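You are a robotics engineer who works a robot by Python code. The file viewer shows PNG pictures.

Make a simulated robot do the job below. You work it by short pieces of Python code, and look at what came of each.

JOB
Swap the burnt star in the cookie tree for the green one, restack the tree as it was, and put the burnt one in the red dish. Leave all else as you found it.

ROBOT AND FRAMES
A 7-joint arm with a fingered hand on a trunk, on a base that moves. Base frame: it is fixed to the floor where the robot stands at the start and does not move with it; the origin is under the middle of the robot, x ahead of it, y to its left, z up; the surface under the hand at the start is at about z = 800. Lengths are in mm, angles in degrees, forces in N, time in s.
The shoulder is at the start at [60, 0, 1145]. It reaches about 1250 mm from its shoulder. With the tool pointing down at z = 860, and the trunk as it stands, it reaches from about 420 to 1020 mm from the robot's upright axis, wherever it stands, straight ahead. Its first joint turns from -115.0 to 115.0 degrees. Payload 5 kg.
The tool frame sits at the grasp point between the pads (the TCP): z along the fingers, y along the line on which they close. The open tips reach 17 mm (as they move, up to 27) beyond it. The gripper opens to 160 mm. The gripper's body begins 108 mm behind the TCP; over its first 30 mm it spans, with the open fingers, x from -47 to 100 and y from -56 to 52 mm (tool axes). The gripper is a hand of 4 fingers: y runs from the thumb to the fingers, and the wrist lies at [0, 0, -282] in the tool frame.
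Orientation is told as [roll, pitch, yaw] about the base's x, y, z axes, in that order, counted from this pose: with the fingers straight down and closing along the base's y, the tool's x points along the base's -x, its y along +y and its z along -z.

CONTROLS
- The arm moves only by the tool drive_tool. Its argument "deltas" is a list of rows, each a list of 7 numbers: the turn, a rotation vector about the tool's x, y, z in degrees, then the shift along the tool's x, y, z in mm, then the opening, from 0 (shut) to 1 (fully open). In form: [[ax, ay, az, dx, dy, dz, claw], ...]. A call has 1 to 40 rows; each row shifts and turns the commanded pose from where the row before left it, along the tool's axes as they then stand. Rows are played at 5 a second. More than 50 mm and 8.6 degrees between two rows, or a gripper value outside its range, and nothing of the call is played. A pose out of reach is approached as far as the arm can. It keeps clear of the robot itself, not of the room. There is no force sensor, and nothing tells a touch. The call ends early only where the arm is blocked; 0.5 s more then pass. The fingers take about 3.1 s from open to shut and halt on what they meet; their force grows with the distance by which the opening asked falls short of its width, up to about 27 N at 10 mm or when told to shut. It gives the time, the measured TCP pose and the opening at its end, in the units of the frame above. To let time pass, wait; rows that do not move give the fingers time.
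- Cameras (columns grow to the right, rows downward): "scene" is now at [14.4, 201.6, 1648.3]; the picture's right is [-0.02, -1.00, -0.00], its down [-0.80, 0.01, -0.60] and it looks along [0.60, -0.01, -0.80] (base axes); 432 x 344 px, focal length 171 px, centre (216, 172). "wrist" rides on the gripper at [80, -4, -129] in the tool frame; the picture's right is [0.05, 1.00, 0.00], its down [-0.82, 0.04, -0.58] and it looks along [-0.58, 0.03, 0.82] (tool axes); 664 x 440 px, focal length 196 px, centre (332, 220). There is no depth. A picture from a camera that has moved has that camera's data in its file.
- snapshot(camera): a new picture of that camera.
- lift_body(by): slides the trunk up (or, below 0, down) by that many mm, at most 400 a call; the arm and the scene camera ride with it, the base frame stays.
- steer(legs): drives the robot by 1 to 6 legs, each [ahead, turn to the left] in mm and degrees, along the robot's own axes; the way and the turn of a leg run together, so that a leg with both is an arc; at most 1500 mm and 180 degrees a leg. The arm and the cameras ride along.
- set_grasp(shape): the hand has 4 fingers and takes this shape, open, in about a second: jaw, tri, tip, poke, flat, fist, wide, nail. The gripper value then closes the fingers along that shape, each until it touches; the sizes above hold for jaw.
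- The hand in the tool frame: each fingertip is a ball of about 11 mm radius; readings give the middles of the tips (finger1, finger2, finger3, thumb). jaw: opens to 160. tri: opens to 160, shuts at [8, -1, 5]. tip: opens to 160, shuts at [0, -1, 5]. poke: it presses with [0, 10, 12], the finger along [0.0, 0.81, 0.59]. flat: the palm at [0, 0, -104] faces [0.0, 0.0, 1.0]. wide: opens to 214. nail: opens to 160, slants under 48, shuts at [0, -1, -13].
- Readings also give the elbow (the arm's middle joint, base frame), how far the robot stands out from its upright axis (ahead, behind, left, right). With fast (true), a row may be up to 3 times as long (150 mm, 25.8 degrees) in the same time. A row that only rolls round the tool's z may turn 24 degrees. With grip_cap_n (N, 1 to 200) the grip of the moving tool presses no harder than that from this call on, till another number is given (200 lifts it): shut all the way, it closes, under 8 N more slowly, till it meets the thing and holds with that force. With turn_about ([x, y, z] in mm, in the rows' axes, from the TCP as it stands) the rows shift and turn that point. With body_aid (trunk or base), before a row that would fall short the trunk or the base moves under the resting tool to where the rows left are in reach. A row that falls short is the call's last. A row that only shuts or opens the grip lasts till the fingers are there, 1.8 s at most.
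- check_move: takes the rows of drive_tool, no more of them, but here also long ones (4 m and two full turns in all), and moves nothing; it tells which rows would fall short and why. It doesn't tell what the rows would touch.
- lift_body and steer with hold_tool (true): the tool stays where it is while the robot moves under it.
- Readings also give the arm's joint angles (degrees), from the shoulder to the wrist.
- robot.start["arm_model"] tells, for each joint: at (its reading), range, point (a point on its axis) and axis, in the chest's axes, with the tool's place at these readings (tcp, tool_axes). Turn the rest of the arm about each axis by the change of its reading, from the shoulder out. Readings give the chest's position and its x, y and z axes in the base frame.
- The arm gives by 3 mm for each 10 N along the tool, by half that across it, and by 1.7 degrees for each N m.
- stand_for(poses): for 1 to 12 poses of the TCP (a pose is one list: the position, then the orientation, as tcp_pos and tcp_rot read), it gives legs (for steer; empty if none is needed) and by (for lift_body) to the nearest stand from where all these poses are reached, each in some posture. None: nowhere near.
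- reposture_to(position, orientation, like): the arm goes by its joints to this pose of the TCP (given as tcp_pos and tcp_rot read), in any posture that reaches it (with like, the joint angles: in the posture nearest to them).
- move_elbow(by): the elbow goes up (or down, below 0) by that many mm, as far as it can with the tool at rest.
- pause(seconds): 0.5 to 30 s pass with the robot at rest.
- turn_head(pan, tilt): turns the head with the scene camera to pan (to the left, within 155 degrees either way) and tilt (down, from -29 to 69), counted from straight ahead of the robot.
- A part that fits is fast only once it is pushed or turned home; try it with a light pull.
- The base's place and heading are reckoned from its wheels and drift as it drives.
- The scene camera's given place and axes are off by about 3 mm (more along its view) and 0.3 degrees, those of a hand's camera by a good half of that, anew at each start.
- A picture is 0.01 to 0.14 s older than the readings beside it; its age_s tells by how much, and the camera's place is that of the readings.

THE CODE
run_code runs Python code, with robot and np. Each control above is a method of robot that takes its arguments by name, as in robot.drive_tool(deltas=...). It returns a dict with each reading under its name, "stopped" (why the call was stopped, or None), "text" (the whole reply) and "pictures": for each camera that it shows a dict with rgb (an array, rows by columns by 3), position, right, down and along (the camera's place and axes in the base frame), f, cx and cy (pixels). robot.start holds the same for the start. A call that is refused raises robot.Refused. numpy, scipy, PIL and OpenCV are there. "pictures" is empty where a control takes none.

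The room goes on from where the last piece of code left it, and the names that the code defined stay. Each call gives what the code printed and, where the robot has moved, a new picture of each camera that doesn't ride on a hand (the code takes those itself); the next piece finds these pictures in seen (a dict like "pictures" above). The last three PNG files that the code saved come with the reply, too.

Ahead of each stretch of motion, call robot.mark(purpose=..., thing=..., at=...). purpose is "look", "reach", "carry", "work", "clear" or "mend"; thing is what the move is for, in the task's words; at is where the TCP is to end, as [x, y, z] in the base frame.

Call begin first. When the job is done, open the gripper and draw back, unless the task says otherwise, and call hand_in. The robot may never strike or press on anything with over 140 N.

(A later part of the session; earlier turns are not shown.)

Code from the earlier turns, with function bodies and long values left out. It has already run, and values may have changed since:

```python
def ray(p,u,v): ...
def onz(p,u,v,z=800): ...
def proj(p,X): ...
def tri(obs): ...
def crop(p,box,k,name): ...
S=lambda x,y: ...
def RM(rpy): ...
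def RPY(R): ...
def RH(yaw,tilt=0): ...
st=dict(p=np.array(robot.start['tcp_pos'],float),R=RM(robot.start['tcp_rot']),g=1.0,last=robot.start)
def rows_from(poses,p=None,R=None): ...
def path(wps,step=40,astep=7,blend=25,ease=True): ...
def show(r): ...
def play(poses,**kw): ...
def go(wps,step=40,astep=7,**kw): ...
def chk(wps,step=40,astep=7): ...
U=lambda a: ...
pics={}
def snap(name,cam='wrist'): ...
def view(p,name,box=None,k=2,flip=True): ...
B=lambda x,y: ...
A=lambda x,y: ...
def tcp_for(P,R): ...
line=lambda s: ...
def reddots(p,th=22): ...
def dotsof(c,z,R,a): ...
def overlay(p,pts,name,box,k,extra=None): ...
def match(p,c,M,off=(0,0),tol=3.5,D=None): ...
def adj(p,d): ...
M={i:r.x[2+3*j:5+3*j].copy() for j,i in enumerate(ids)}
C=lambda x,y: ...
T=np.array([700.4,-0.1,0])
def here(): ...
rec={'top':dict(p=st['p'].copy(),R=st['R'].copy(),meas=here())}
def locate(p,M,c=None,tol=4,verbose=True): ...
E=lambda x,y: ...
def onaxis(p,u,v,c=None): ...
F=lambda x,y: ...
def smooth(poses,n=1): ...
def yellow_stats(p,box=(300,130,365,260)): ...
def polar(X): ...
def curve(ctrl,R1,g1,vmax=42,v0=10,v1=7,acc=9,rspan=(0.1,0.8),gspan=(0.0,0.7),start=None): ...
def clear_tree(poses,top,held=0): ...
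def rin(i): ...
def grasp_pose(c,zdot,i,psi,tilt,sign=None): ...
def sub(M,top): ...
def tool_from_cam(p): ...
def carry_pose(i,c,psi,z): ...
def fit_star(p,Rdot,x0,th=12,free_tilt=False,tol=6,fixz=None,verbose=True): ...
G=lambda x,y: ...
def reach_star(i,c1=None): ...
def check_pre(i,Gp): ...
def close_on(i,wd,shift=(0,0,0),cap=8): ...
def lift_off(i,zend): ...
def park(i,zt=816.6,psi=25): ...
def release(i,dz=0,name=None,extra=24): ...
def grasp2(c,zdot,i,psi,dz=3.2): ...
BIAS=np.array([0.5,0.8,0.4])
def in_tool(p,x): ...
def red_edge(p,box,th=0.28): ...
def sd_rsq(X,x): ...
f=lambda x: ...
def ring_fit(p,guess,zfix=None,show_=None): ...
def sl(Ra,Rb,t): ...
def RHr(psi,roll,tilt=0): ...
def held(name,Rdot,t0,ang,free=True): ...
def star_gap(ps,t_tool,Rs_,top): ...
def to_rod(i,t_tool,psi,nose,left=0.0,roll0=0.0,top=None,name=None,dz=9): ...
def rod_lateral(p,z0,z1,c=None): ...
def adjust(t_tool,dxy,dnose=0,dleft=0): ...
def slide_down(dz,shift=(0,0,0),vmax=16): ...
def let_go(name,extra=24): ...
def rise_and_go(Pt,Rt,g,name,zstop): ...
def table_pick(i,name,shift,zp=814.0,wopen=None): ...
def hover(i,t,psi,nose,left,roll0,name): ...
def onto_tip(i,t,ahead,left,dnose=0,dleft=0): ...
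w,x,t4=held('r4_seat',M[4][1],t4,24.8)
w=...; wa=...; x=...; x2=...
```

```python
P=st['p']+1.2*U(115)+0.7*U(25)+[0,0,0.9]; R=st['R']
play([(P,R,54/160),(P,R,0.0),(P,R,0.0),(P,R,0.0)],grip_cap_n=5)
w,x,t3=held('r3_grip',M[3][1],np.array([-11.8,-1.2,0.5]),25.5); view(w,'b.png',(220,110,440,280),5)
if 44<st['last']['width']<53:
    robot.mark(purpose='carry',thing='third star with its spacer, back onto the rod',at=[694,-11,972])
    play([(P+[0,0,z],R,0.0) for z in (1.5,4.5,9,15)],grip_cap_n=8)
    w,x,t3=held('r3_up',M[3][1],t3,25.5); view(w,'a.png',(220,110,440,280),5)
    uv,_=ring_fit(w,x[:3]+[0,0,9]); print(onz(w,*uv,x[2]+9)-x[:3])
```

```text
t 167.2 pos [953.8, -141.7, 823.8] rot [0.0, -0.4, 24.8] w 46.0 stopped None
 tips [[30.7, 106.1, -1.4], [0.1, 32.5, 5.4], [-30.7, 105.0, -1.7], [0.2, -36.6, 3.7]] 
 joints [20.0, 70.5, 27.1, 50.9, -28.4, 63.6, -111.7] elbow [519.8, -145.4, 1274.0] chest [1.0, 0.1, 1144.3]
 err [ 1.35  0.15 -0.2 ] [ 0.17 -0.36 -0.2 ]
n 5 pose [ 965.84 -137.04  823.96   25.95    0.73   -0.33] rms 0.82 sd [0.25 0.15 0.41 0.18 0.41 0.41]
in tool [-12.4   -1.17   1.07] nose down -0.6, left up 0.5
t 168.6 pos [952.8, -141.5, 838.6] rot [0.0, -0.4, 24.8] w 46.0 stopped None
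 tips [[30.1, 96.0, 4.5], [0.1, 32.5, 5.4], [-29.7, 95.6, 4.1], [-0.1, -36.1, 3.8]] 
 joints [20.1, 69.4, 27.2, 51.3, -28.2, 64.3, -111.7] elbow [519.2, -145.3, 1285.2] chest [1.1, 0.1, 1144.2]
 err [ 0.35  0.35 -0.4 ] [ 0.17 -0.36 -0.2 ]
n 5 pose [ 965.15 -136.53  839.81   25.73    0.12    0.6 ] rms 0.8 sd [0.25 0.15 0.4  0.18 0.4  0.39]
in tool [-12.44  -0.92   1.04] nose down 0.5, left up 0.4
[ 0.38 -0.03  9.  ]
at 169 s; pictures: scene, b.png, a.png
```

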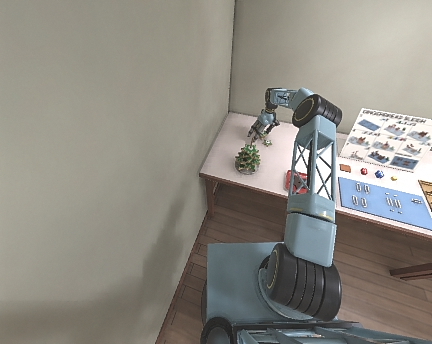

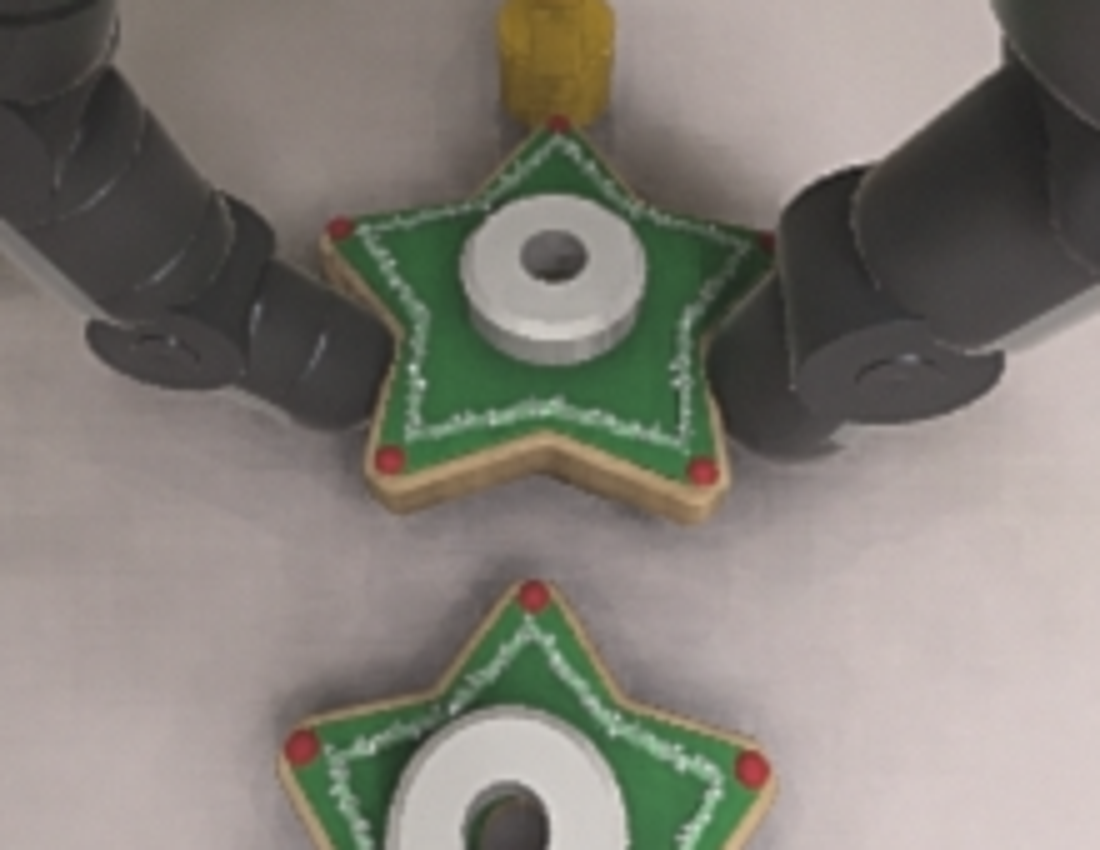

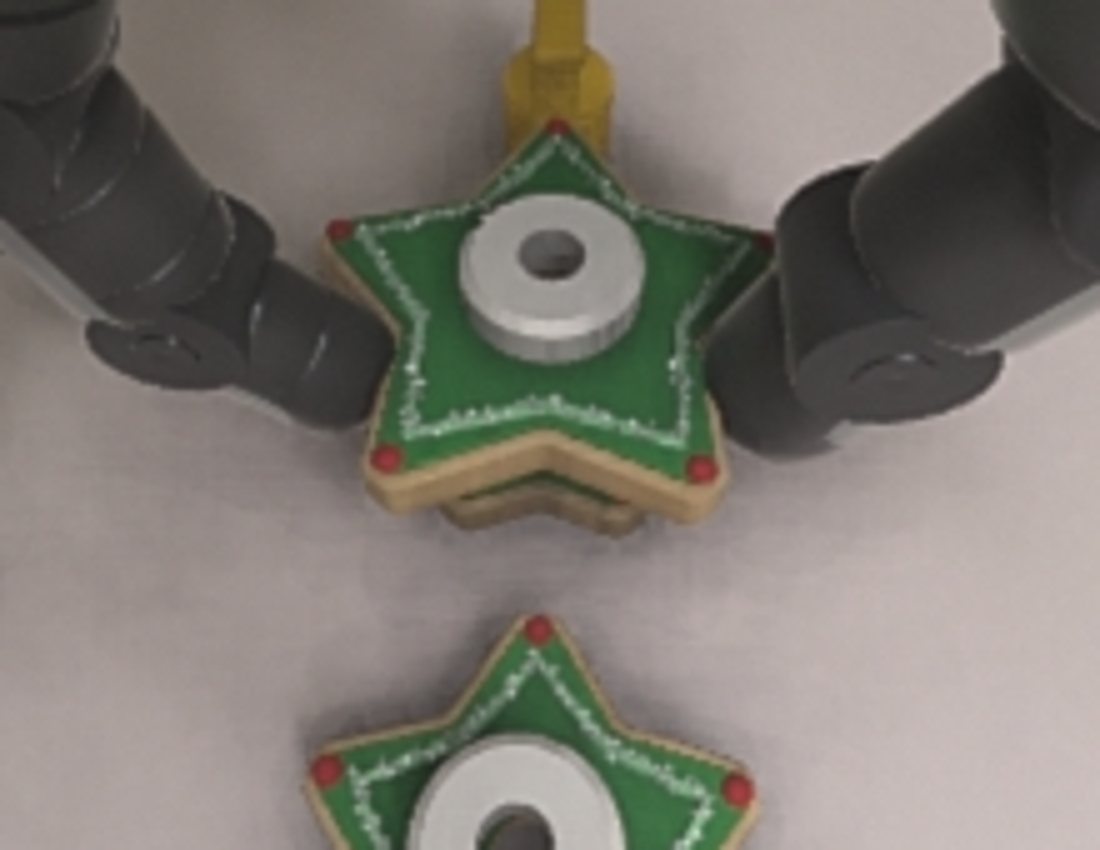

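```python
M[3][2]=60.8
t3,x2,wa=hover(3,t3,60.0,0.5,0.2,0.0,'third star with its spacer, back onto the rod')
```

```text
18 (np.float64(25.6), 14, array([ 688.,   -6., 1071.])) 6.4 every row is in reach
t 172.5 pos [693.1, -10.8, 1056.8] rot [-0.1, -0.6, 59.9] w 46.0 stopped None
 tips [[30.1, 96.0, 4.5], [0.1, 32.5, 5.4], [-29.7, 95.6, 4.1], [-0.1, -36.1, 3.8]] 
 joints [34.3, 29.7, 43.5, 103.9, -23.8, 55.6, -130.7] elbow [301.9, -128.6, 1560.3] chest [-0.8, 0.7, 1143.8]
 err [ 0.22  0.42 -0.03] [ 0.14  0.04 -0.1 ]
n 4 pose [ 699.6    -0.78 1056.39   60.44   -1.66    0.77] rms 0.22 sd [0.16 0.31 0.51 0.2  0.44 0.52]
in tool [-11.99  -1.12   0.58] nose down 1.8, left up -0.2
n 16 adj [-0.53  1.21 -1.04  0.07 -0.39  0.23] rms 0.6712781470466103
n 4 pose [ 699.59    0.77 1055.76   60.66   -1.59    0.38] rms 0.22 sd [0.17 0.31 0.51 0.2  0.44 0.52]
rod lateral [0.7 0.7 0.8 0.8 0.8 0.8 0.8 0.8]
to go: ahead -0.3 left -1.1; nose down 1.6 left up -0.5; turn 0.1
spacer off centre: ahead 0.5 left 0.1
at 173 s; pictures: scene, a.png
```

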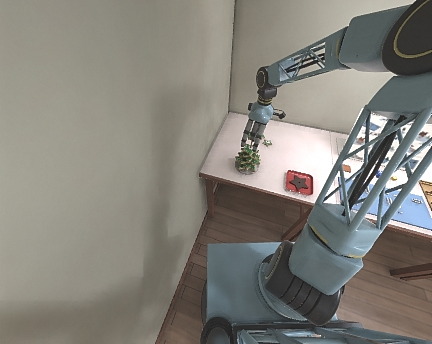

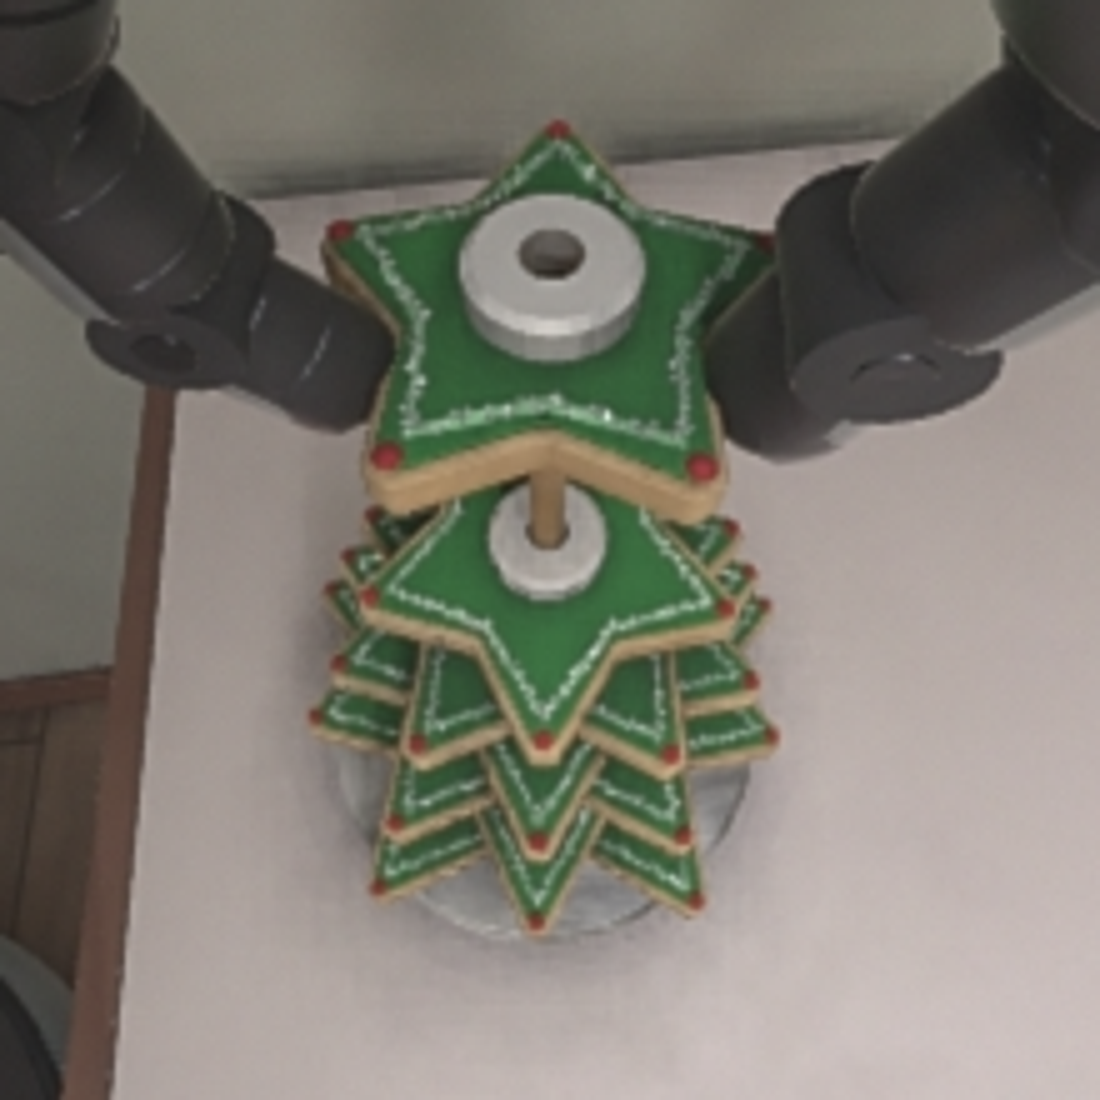

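```python
t3,x2=onto_tip(3,t3,0.0,-0.6,1.3,-0.2)
```

```text
t 174.5 pos [692.1, -12.2, 1023.6] rot [0.0, -1.7, 59.8] w 46.0 stopped None
 tips [[30.1, 96.0, 4.5], [0.1, 32.5, 5.4], [-29.7, 95.6, 4.1], [-0.1, -36.1, 3.8]] 
 joints [34.0, 31.7, 42.4, 105.7, -25.0, 51.6, -130.1] elbow [315.0, -139.3, 1550.6] chest [-0.7, 0.6, 1143.8]
 err [-1.29 -0.67  0.04] [-0.09  0.05 -0.2 ]
n 5 pose [ 699.91    0.05 1023.51   60.69   -0.37    0.19] rms 0.87 sd [0.16 0.26 0.4  0.18 0.38 0.39]
in tool [-12.53  -0.94   1.25] nose down 0.4, left up -0.0
n 18 adj [-0.38  0.11 -1.83  0.01 -0.36  0.22] rms 0.6947530140314027
n 5 pose [ 699.99    0.36 1021.98   60.9    -0.35   -0.16] rms 0.87 sd [0.16 0.26 0.4  0.18 0.38 0.39]
at 175 s; pictures: scene, a.png
```

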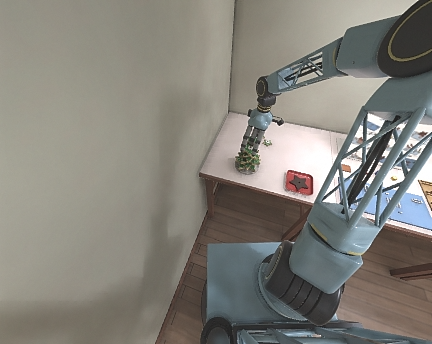

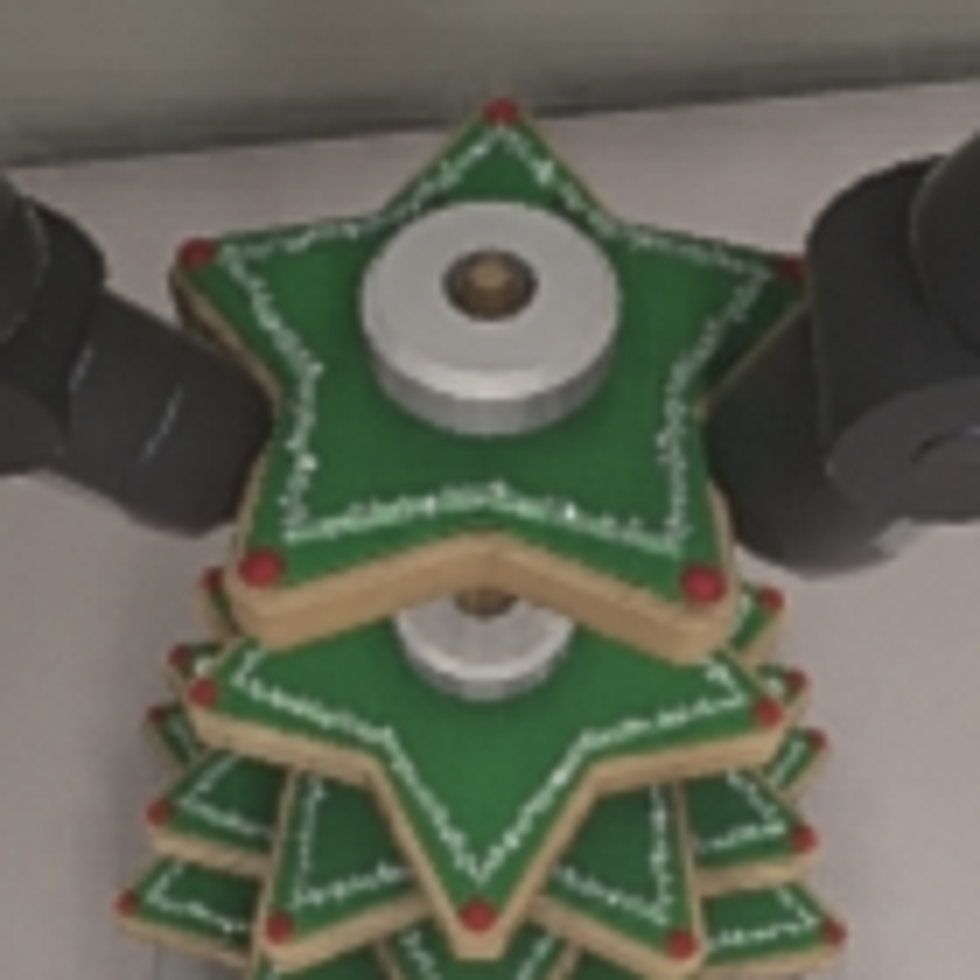

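```python
slide_down(1022.3-M[3][0]-0.1)
w,x,t3=held('r3_seat',M[3][1],t3,60.8); wa,_=locate(w,sub(M,4)); x2=fit_star(wa,M[3][1],x[:4],free_tilt=True,tol=6)
if abs(x2[2]-M[3][0])<2:
    let_go('third star')
    w=snap('r3_rel'); view(w,'b.png',(220,60,440,280),5); wa,_=locate(w,sub(M,4)); x2=fit_star(wa,M[3][1],x2[:4],free_tilt=True,tol=6)
    R2=RHr(25.0,0.9); P2=rec[2]['pp']-0.5*U(115)
    ps=rise_and_go(np.r_[P2[:2],818],R2,56/160,'second star with its spacer',824)+[(np.r_[P2[:2],820.5],R2,52/160),(np.r_[P2[:2],819],R2,48/160)]
    p_save=st['p'].copy(); st['p']=ps[3][0]; c=clear_tree(ps[4:],3); st['p']=p_save
    print(len(ps),c,robot.check_move(deltas=rows_from(ps))['text'].split('\n')[0])
    if c[0]>6:
        play(ps); w=snap('r2_pre'); view(w,'a.png',(220,110,440,280),5); x=fit_star(w,M[2][1],rec[2]['table'][:4],tol=6); print(in_tool(w,x))
```

```text
t 176.4 pos [694.4, -11.1, 972.2] rot [0.0, -1.7, 59.8] w 46.0 stopped None
 tips [[30.1, 96.0, 4.5], [0.1, 32.5, 5.4], [-29.7, 95.6, 4.1], [-0.1, -36.1, 3.8]] 
 joints [31.9, 35.3, 39.7, 107.2, -28.2, 46.9, -127.7] elbow [340.3, -144.9, 1532.7] chest [-0.6, 0.6, 1143.8]
 err [ 1.01  0.43 -0.21] [-0.09  0.05 -0.2 ]
n 4 pose [701.25   0.3  971.52  60.68  -0.2    0.32] rms 0.82 sd [0.17 0.26 0.4  0.22 0.5  0.44]
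in tool [-12.57  -0.87   1.28] nose down 0.3, left up 0.2
n 15 adj [-0.57  0.46 -1.05 -0.06 -0.38  0.31] rms 0.757441014627818
n 4 pose [701.06   0.87 970.69  60.99  -0.26  -0.06] rms 0.82 sd [0.17 0.26 0.4  0.22 0.5  0.44]
t 178.4 pos [694.4, -11.2, 972.5] rot [0.0, -1.7, 59.8] w 69.1 stopped None
 tips [[30.3, 122.6, -13.0], [-0.8, 44.9, 6.0], [-30.3, 123.3, -15.4], [0.2, -47.6, 4.0]] 
 joints [31.9, 35.2, 39.8, 107.2, -28.2, 46.9, -127.7] elbow [340.3, -144.9, 1532.7] chest [-0.7, 0.6, 1143.8]
 err [1.01 0.33 0.39] [-0.09  0.05 -0.2 ]
n 15 adj [-0.56  0.55 -1.11 -0.09 -0.39  0.27] rms 0.7244711209413216
n 4 pose [700.97  -0.15 970.39  60.36  -0.03  -0.15] rms 0.29 sd [0.17 0.26 0.4  0.22 0.51 0.45]
20 (np.float64(28.1), 1, array([ 681.,  -11., 1071.])) every row is in reach
t 182.9 pos [885.5, -173.2, 817.6] rot [0.7, -0.2, 24.9] w 48.2 stopped None
 tips [[30.2, 125.4, -15.1], [-0.1, 33.3, 6.3], [-29.1, 123.3, -13.9], [0.1, -36.5, 2.7]] 
 joints [25.4, 63.2, 25.4, 67.7, -27.0, 55.0, -111.9] elbow [488.1, -184.6, 1333.5] chest [-0.6, 0.5, 1143.8]
 err [ 0.5   0.78 -1.4 ] [-0.1  -0.27 -0.1 ]
n 5 pose [ 894.51 -169.24  814.29   25.35    0.     -0.  ] rms 0.4 sd [0.26 0.16 0.43 0.18 0.01 0.01]
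[-11.22  -0.89   6.11]
at 183 s; pictures: scene, b.png, a.png
```

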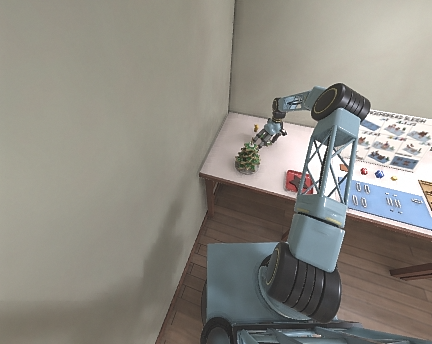

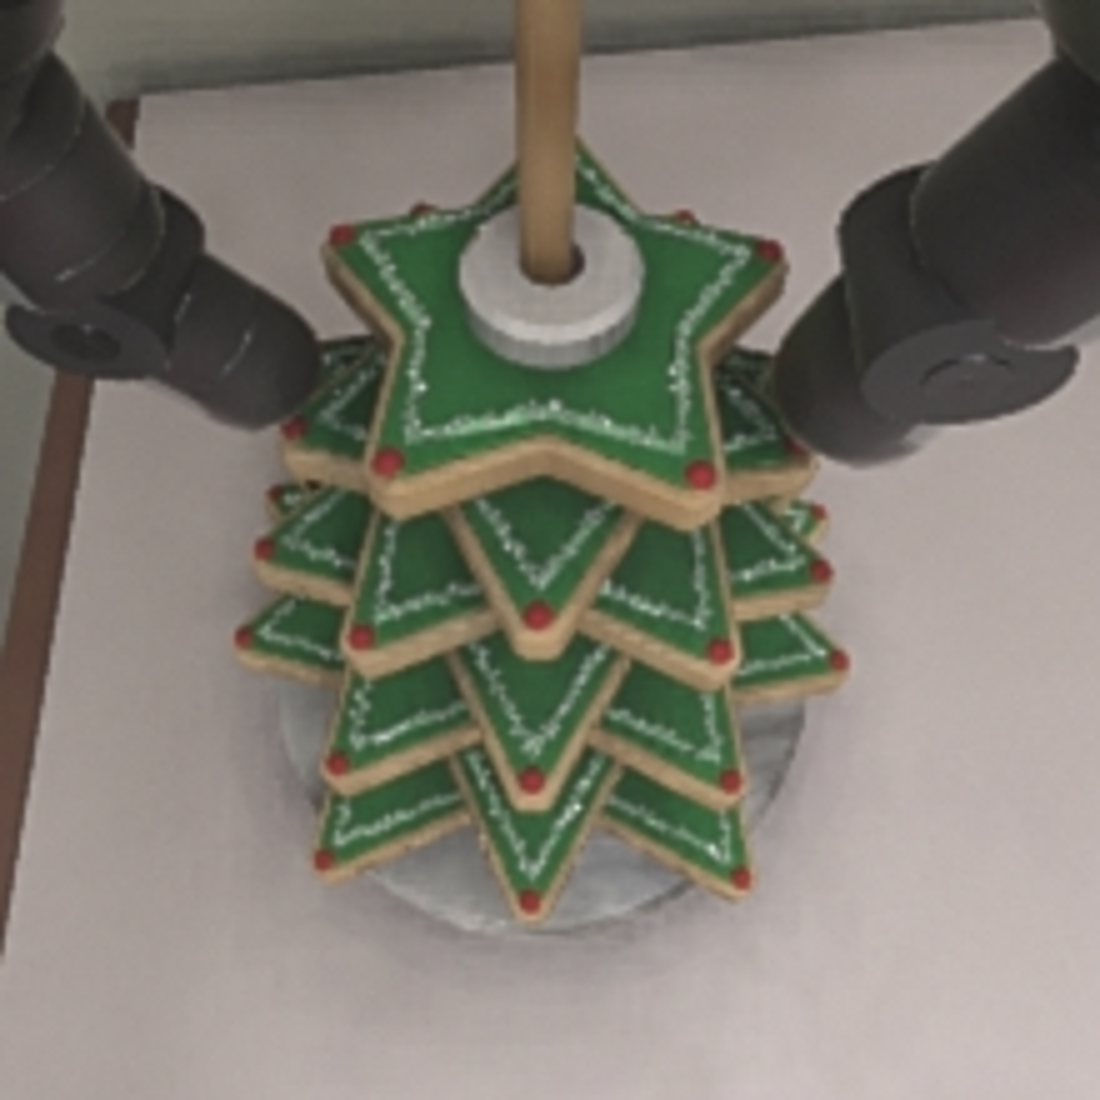

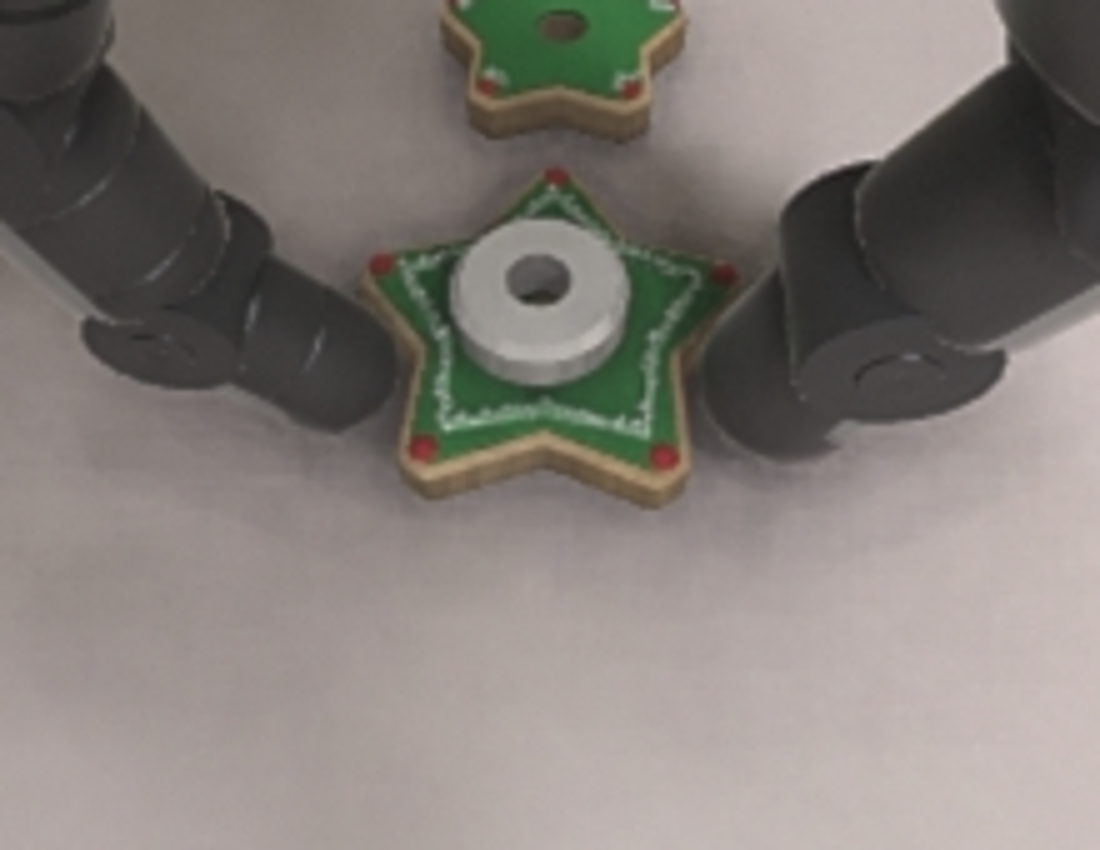

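```python
t2=table_pick(2,'second star',0.9*U(25)+0.3*U(115),zp=814.5)
if st['last']['width']>37.5 and t2[2]<6.3:
    robot.mark(purpose='carry',thing='second star with its spacer, back onto the rod',at=[691,-4,998])
    P=st['p'].copy(); play([(np.r_[P[:2],z],st['R'],0.0) for z in (816,818,821,824.5,829)],grip_cap_n=7)
    w,x,t2=held('r2_up',M[2][1],t2,25.3); view(w,'a.png',(220,110,440,280),5)
    uv,_=ring_fit(w,x[:3]+[0,0,9]); print(onz(w,*uv,x[2]+9)-x[:3])
```

```text
t 184.7 pos [885.8, -172.8, 817.9] rot [0.1, -0.1, 25.0] w 40.0 stopped None
 tips [[30.9, 115.7, -9.2], [-0.8, 28.2, 6.7], [-29.5, 119.3, -8.7], [-0.4, -34.1, 4.4]] 
 joints [25.1, 63.1, 25.0, 67.8, -27.3, 54.6, -111.4] elbow [488.7, -179.6, 1334.9] chest [-1.1, 0.6, 1143.8]
 err [0.12 0.53 3.4 ] [-0.68 -0.43 -0.  ]
n 5 pose [ 897.17 -169.52  812.51   26.08    0.71   -0.33] rms 0.49 sd [0.32 0.17 0.54 0.23 0.54 0.54]
[-10.71  -2.58   6.14]
t 186.2 pos [886.7, -172.6, 829.8] rot [0.8, -0.2, 24.9] w 39.1 stopped None
 tips [[30.0, 94.4, 4.5], [-0.8, 28.2, 6.7], [-29.8, 99.8, 2.2], [-0.7, -33.5, 4.5]] 
 joints [26.0, 62.9, 26.8, 67.6, -28.1, 56.0, -111.3] elbow [485.1, -186.0, 1336.9] chest [0.7, 0.9, 1145.3]
 err [1.02 0.73 0.8 ] [-0.01 -0.22 -0.1 ]
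n 5 pose [ 897.49 -169.03  822.96   26.21    0.71    0.24] rms 0.68 sd [0.32 0.18 0.54 0.23 0.54 0.54]
in tool [-11.09  -2.     7.06] nose down -0.1, left up 0.7
[-0.19  1.69  9.  ]
at 186 s; pictures: scene, b.png, a.png
```

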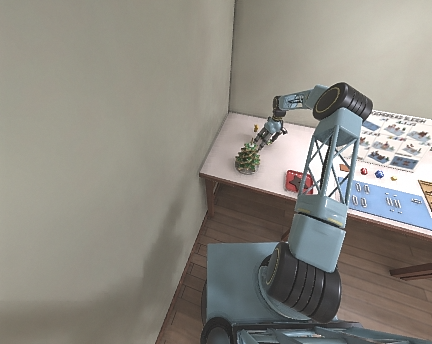

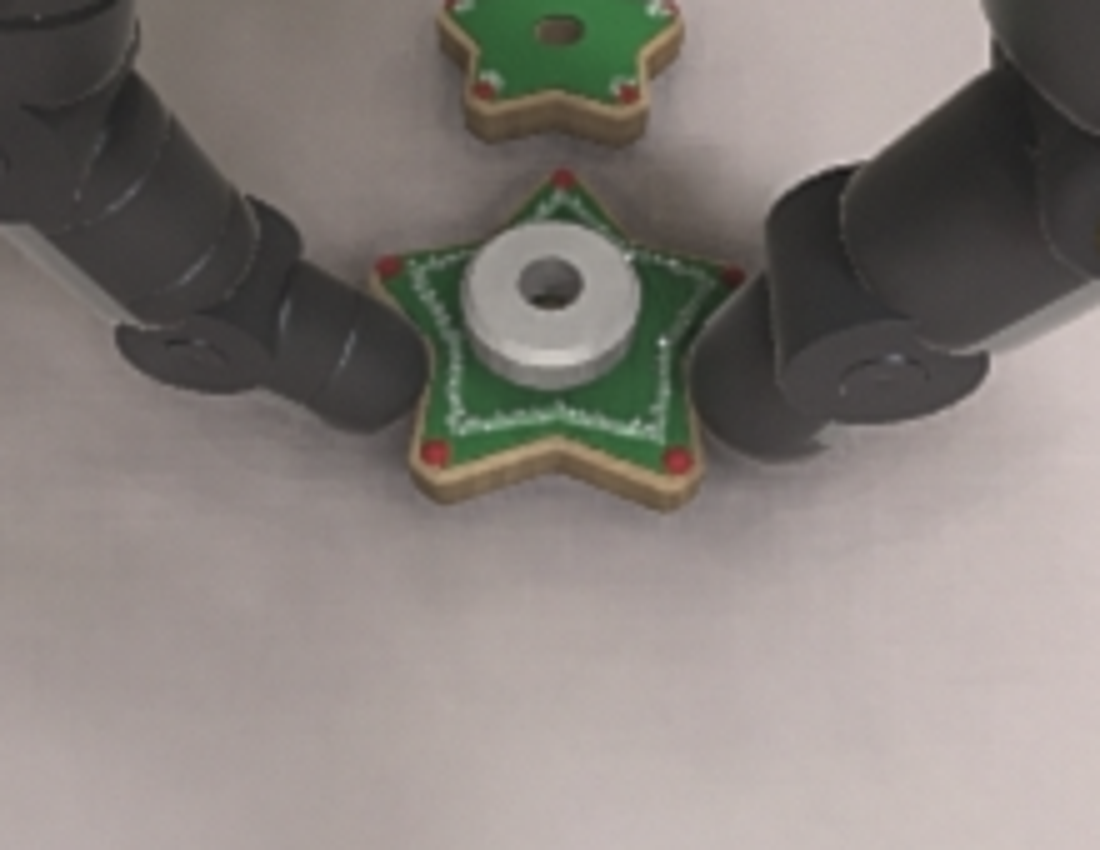

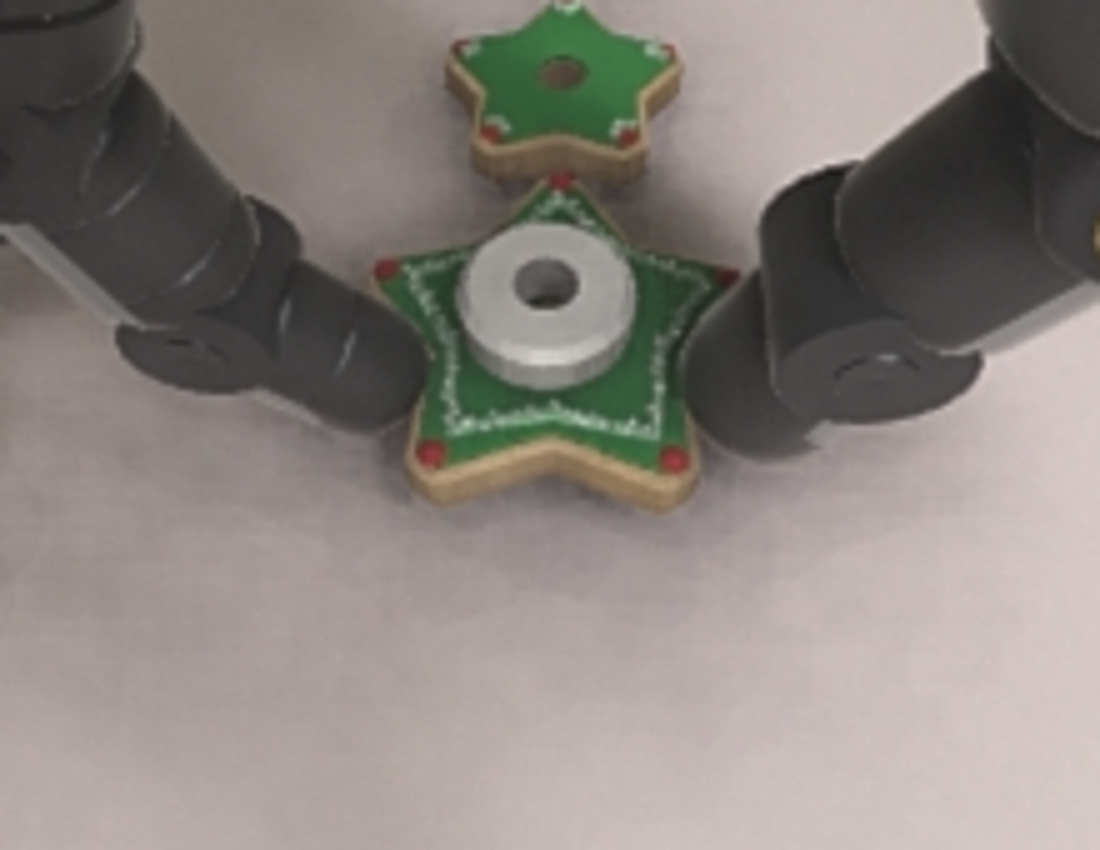

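```python
M[2][2]=25.0
t2=np.array([-10.6,-1.9,6.5])
t2,x2,wa=hover(2,t2,24.0,0.3,0.6,0.9,'second star with its spacer, back onto the rod')
```

```text
18 (np.float64(27.6), 11, array([ 711.,   -4., 1074.])) 6.4 every row is in reach
t 190.2 pos [689.0, -2.2, 1062.4] rot [0.2, -0.4, 23.9] w 39.1 stopped None
 tips [[30.0, 94.4, 4.5], [-0.8, 28.2, 6.7], [-29.8, 99.8, 2.2], [-0.7, -33.5, 4.5]] 
 joints [27.3, 26.5, 34.5, 104.3, -17.8, 54.4, -99.2] elbow [298.3, -95.7, 1575.1] chest [0.7, 1.0, 1145.3]
 err [-0.43  1.32  0.05] [-0.05 -0.13 -0.1 ]
n 5 pose [ 700.82   -0.29 1055.18   25.     -0.2     0.91] rms 0.63 sd [0.33 0.18 0.54 0.23 0.52 0.52]
in tool [-10.99  -2.07   7.12] nose down 0.9, left up 0.2
n 17 adj [-1.22  0.94 -1.46 -0.16 -0.33  0.3 ] rms 0.7722749135757123
n 5 pose [ 700.17    0.72 1054.1    25.3    -0.36    0.58] rms 0.63 sd [0.33 0.18 0.54 0.23 0.52 0.52]
rod lateral [ 0.   0.3  0.6  0.7  0.3  0.1 -0.   0. ]
to go: ahead -0.1 left -0.8; nose down 0.7 left up -0.1; turn -0.3
spacer off centre: ahead 0.8 left 1.6
at 190 s; pictures: scene, a.png
```

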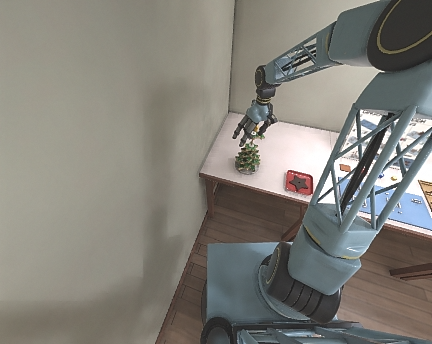

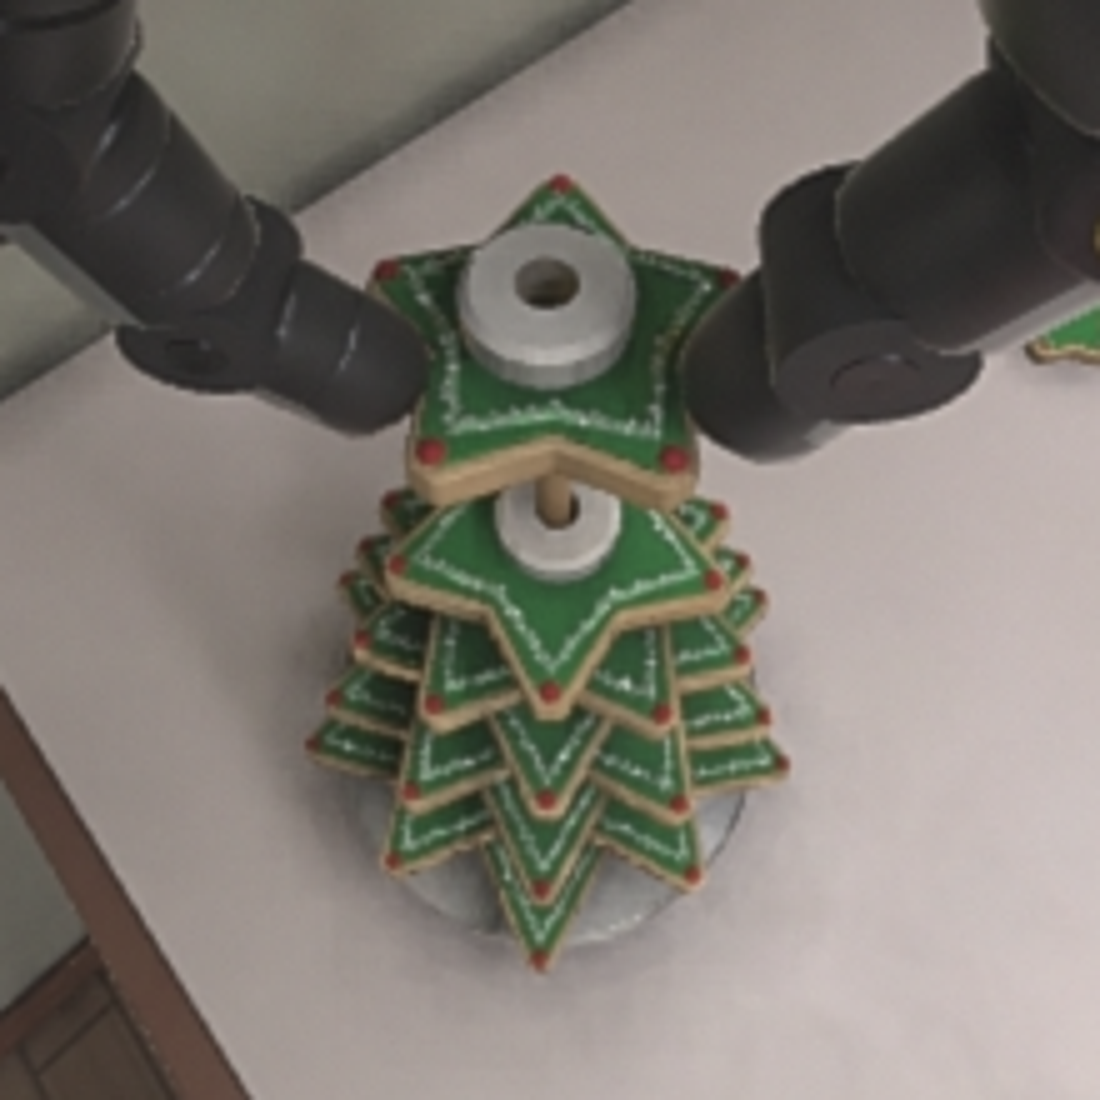

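```python
t2,x2=onto_tip(2,t2,-0.3,-1.4,0.3,0)
```

```text
t 192.2 pos [690.3, -4.7, 1029.0] rot [0.2, -0.4, 24.0] w 39.0 stopped None
 tips [[30.0, 94.4, 4.5], [-0.8, 28.2, 6.7], [-29.8, 99.8, 2.2], [-0.7, -33.5, 4.5]] 
 joints [26.5, 28.7, 33.4, 105.6, -19.3, 51.2, -98.1] elbow [314.5, -99.2, 1565.7] chest [0.4, 1.0, 1145.3]
 err [ 0.61  0.24 -0.3 ] [-0.17  0.14 -0.  ]
n 5 pose [ 701.16   -1.37 1022.69   24.94   -0.25    0.88] rms 0.52 sd [0.33 0.18 0.54 0.23 0.52 0.52]
in tool [-11.03  -2.04   7.18] nose down 0.9, left up 0.1
n 18 adj [-1.29  0.79 -1.19 -0.2  -0.42  0.36] rms 0.7629247262504569
n 5 pose [ 700.6    -0.52 1021.97   25.29   -0.45    0.46] rms 0.52 sd [0.33 0.18 0.54 0.23 0.52 0.52]
at 192 s; pictures: scene, a.png
```

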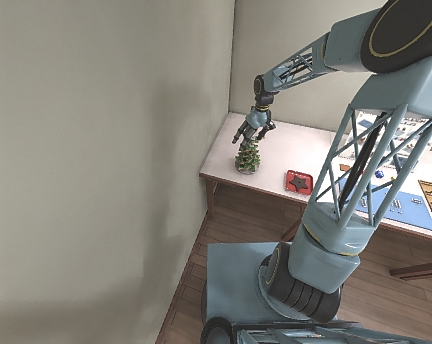

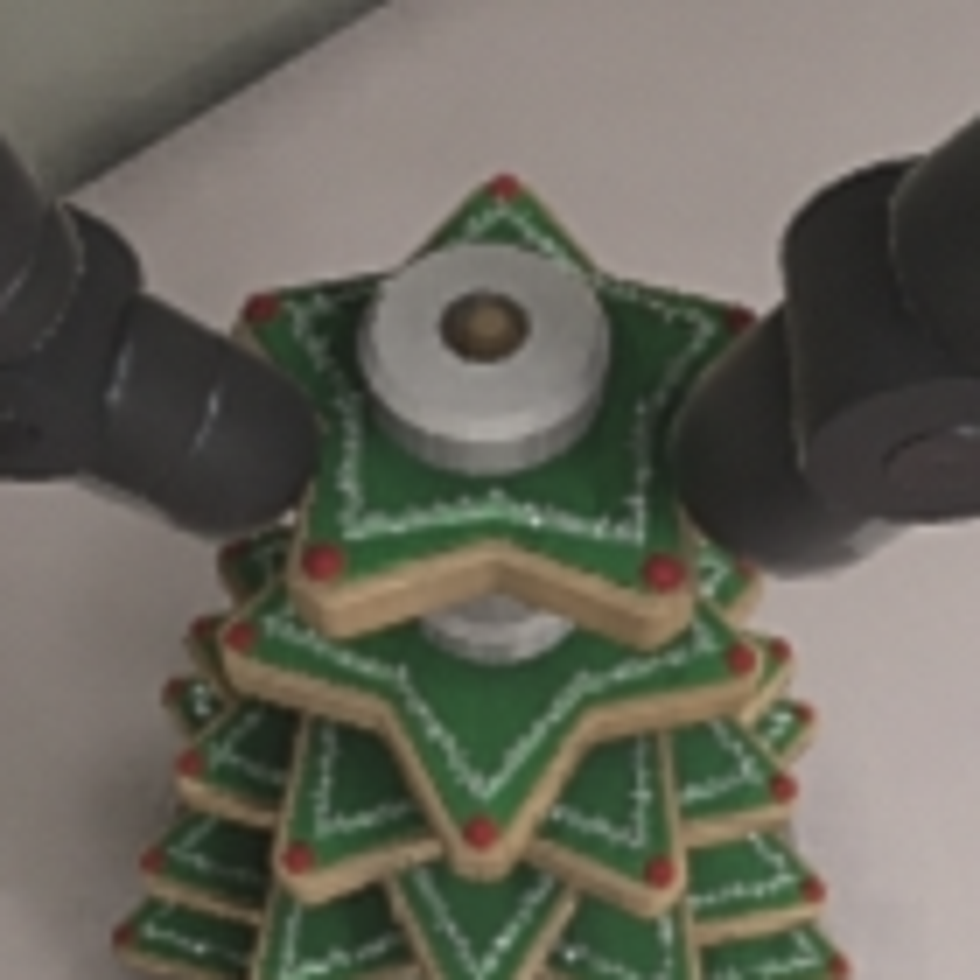

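```python
slide_down(30.2,0.3*U(114))
w,x,t2=held('r2_seat',M[2][1],t2,25); wa,_=locate(w,sub(M,3)); x2=fit_star(wa,M[2][1],x[:4],free_tilt=True,tol=6)
c1=np.mean([onz(pics['r2_up'],440-563/5,280-74/5,812.3),onz(pics['r2_pre'],440-561/5,280-25/5,812.3)],0); print('star 1',c1)
if abs(x2[2]-M[2][0])<2.5:
    let_go('second star')
    w=snap('r2_rel'); view(w,'b.png',(220,60,440,280),5); wa,_=locate(w,sub(M,3)); x2=fit_star(wa,M[2][1],x2[:4],free_tilt=True,tol=6)
    R1=RHr(25.0,1.0); P1=np.r_[c1[:2],0]-9.2*U(25)+1.3*U(115)-BIAS
    ps=rise_and_go(np.r_[P1[:2],818],R1,52/160,'top (first) star',824)+[(np.r_[P1[:2],821],R1,48/160),(np.r_[P1[:2],819.3],R1,43/160)]
    p_save=st['p'].copy(); st['p']=ps[2][0]; c=clear_tree(ps[3:],2); st['p']=p_save
    print(len(ps),c,robot.check_move(deltas=rows_from(ps))['text'].split('\n')[0])
    if c[0]>6:
        play(ps); w=snap('r1_pre'); view(w,'a.png',(220,110,440,280),5); x=fit_star(w,M[1][1],[*c1[:2],813.4,25.3],tol=6,th=6); print(in_tool(w,x))
```

```text
t 193.5 pos [690.6, -4.1, 999.1] rot [0.2, -0.4, 24.0] w 39.0 stopped None
 tips [[30.0, 94.4, 4.5], [-0.8, 28.2, 6.7], [-29.8, 99.8, 2.2], [-0.7, -33.5, 4.5]] 
 joints [25.4, 30.7, 32.2, 106.7, -20.9, 48.2, -96.7] elbow [329.2, -102.8, 1551.0] chest [0.7, 1.0, 1145.3]
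 err [1.03 0.56 0.  ] [-0.17  0.14 -0.  ]
n 4 pose [701.58  -0.67 991.93  24.94   0.2    0.26] rms 0.36 sd [0.33 0.18 0.54 0.28 0.6  0.7 ]
in tool [-10.96  -2.01   7.03] nose down 0.2, left up 0.3
n 17 adj [-1.4   0.82 -1.4  -0.12 -0.51  0.33] rms 0.757731241654958
n 4 pose [701.12   0.34 991.19  25.27   0.07  -0.23] rms 0.36 sd [0.33 0.18 0.54 0.29 0.6  0.7 ]
star 1 [ 962.15 -136.76  812.3 ]
t 195.3 pos [690.2, -4.5, 999.5] rot [0.2, -0.5, 24.0] w 61.4 stopped None
 tips [[30.3, 124.1, -14.7], [-0.7, 42.0, 6.7], [-30.0, 124.1, -13.6], [0.4, -43.2, 3.4]] 
 joints [25.5, 30.7, 32.2, 106.8, -20.9, 48.2, -96.8] elbow [330.2, -100.0, 1555.1] chest [0.5, 0.9, 1145.3]
 err [0.63 0.16 0.7 ] [-0.13  0.05 -0.  ]
n 20 adj [-1.18  1.13 -1.23 -0.21 -0.44  0.34] rms 1.1343704138220219
n 4 pose [700.38  -0.02 991.38  25.31   0.19  -0.59] rms 0.42 sd [0.33 0.18 0.54 0.29 0.61 0.71]
20 (np.float64(23.5), 1, array([ 695.,   22., 1065.])) every row is in reach
t 199.8 pos [954.2, -139.8, 819.3] rot [1.0, -0.4, 25.1] w 42.5 stopped None
 tips [[30.6, 120.2, -11.8], [0.5, 30.1, 6.2], [-30.0, 124.1, -13.6], [0.6, -34.7, 3.6]] 
 joints [19.6, 71.1, 26.5, 50.0, -26.8, 64.0, -112.8] elbow [522.0, -142.4, 1272.7] chest [0.6, 0.9, 1145.1]
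 err [1.44 0.47 0.  ] [ 0.17 -0.36  0.1 ]
n 5 pose [ 961.55 -138.61  812.56   25.29    0.     -0.  ] rms 0.67 sd [0.32 0.18 0.55 0.23 0.01 0.01]
[-8.36 -2.78  7.57]
at 200 s; pictures: scene, b.png, a.png
```

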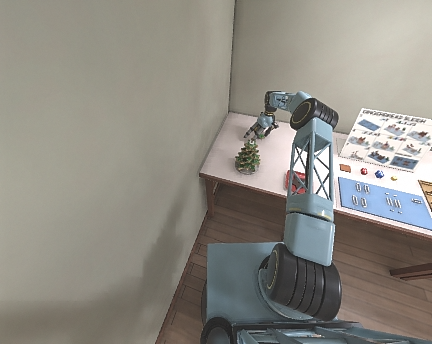

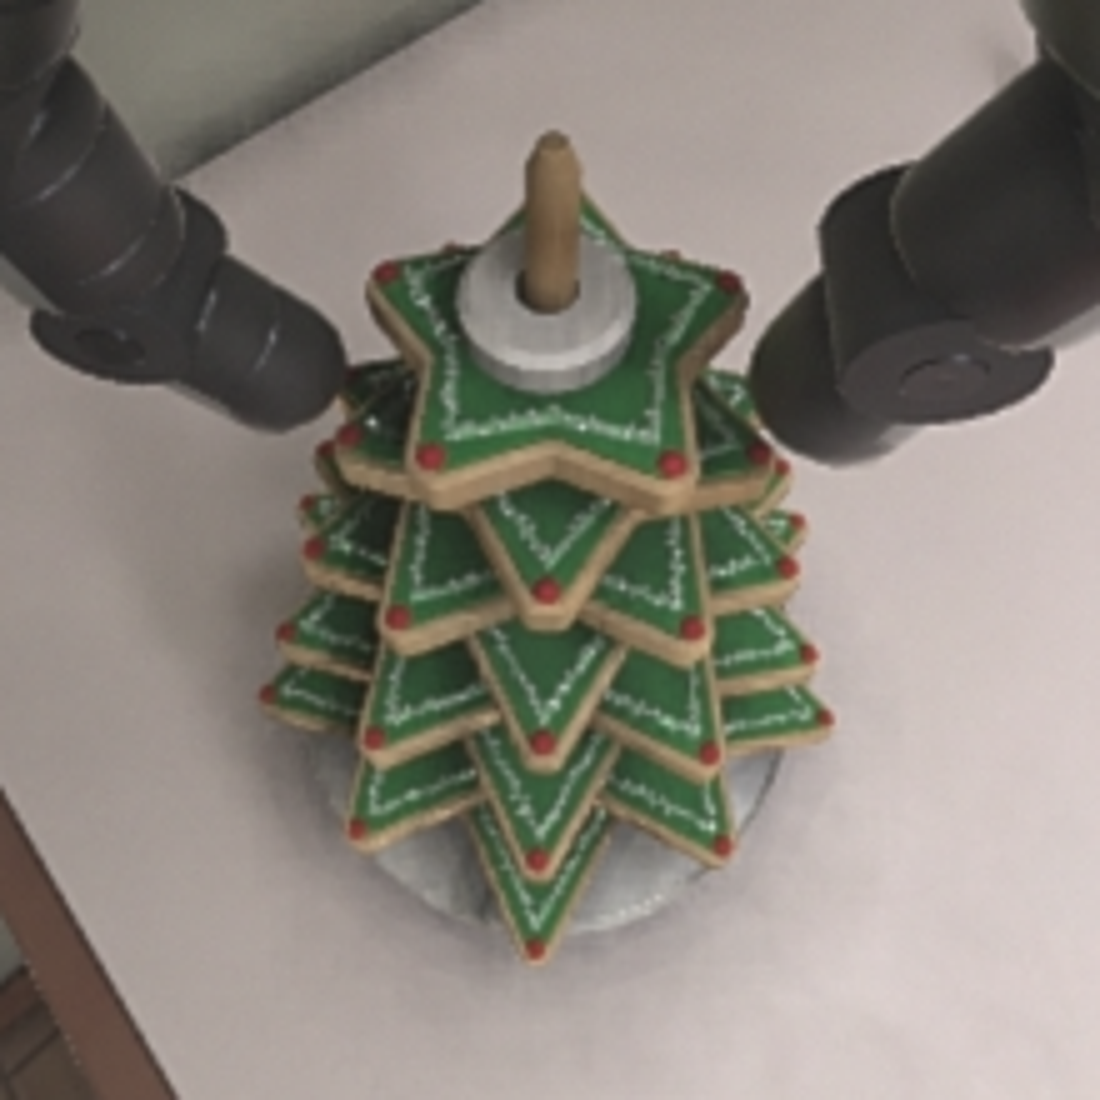

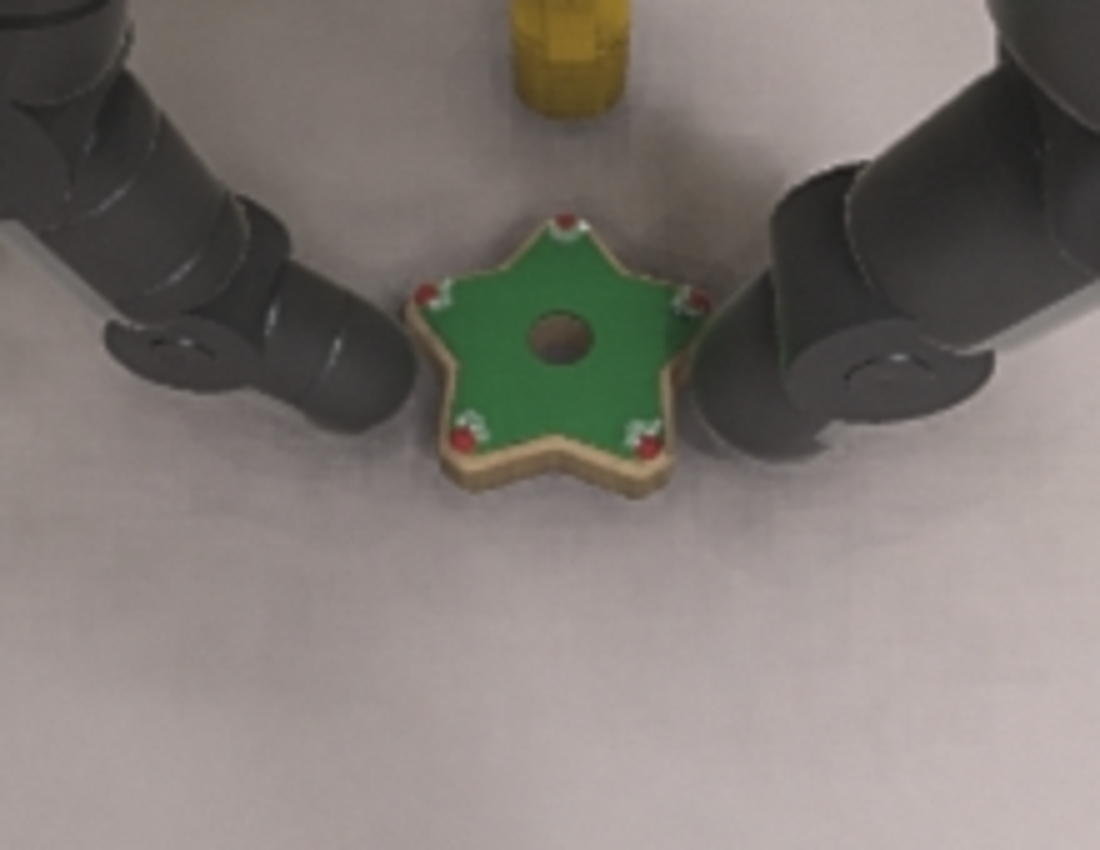

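```python
rec[1]['table']=x.copy()
fit_star.__defaults__=(6,)+fit_star.__defaults__[1:]
t1=table_pick(1,'top star',-0.9*U(25)-0.9*U(115),zp=814.0)
if st['last']['width']>31 and t1[2]<7.2:
    robot.mark(purpose='carry',thing='top star, back onto the rod',at=[695,-9,1020])
    P=st['p'].copy(); play([(np.r_[P[:2],z],st['R'],0.0) for z in (816,818,821,824.5,829)],grip_cap_n=7)
    w,x,t1=held('r1_up',M[1][1],t1,25.3); view(w,'a.png',(220,110,440,280),5)
```

```text
t 201.7 pos [955.1, -143.0, 818.5] rot [0.3, -0.1, 25.0] w 32.5 stopped None
 tips [[29.8, 119.5, -10.4], [-0.5, 24.6, 6.4], [-29.8, 114.8, -5.9], [-0.2, -29.8, 2.9]] 
 joints [19.4, 71.2, 26.0, 49.8, -27.2, 63.9, -112.6] elbow [525.7, -142.6, 1267.8] chest [-0.2, 0.1, 1145.2]
 err [ 2.77 -1.54  4.5 ] [-0.59 -0.39 -0.  ]
n 5 pose [ 964.54 -139.32  811.94   25.82   -0.01   -0.95] rms 0.53 sd [0.41 0.22 0.69 0.3  0.71 0.71]
[-9.95 -2.59  7.36]
at 202 s; pictures: scene, b.png
```

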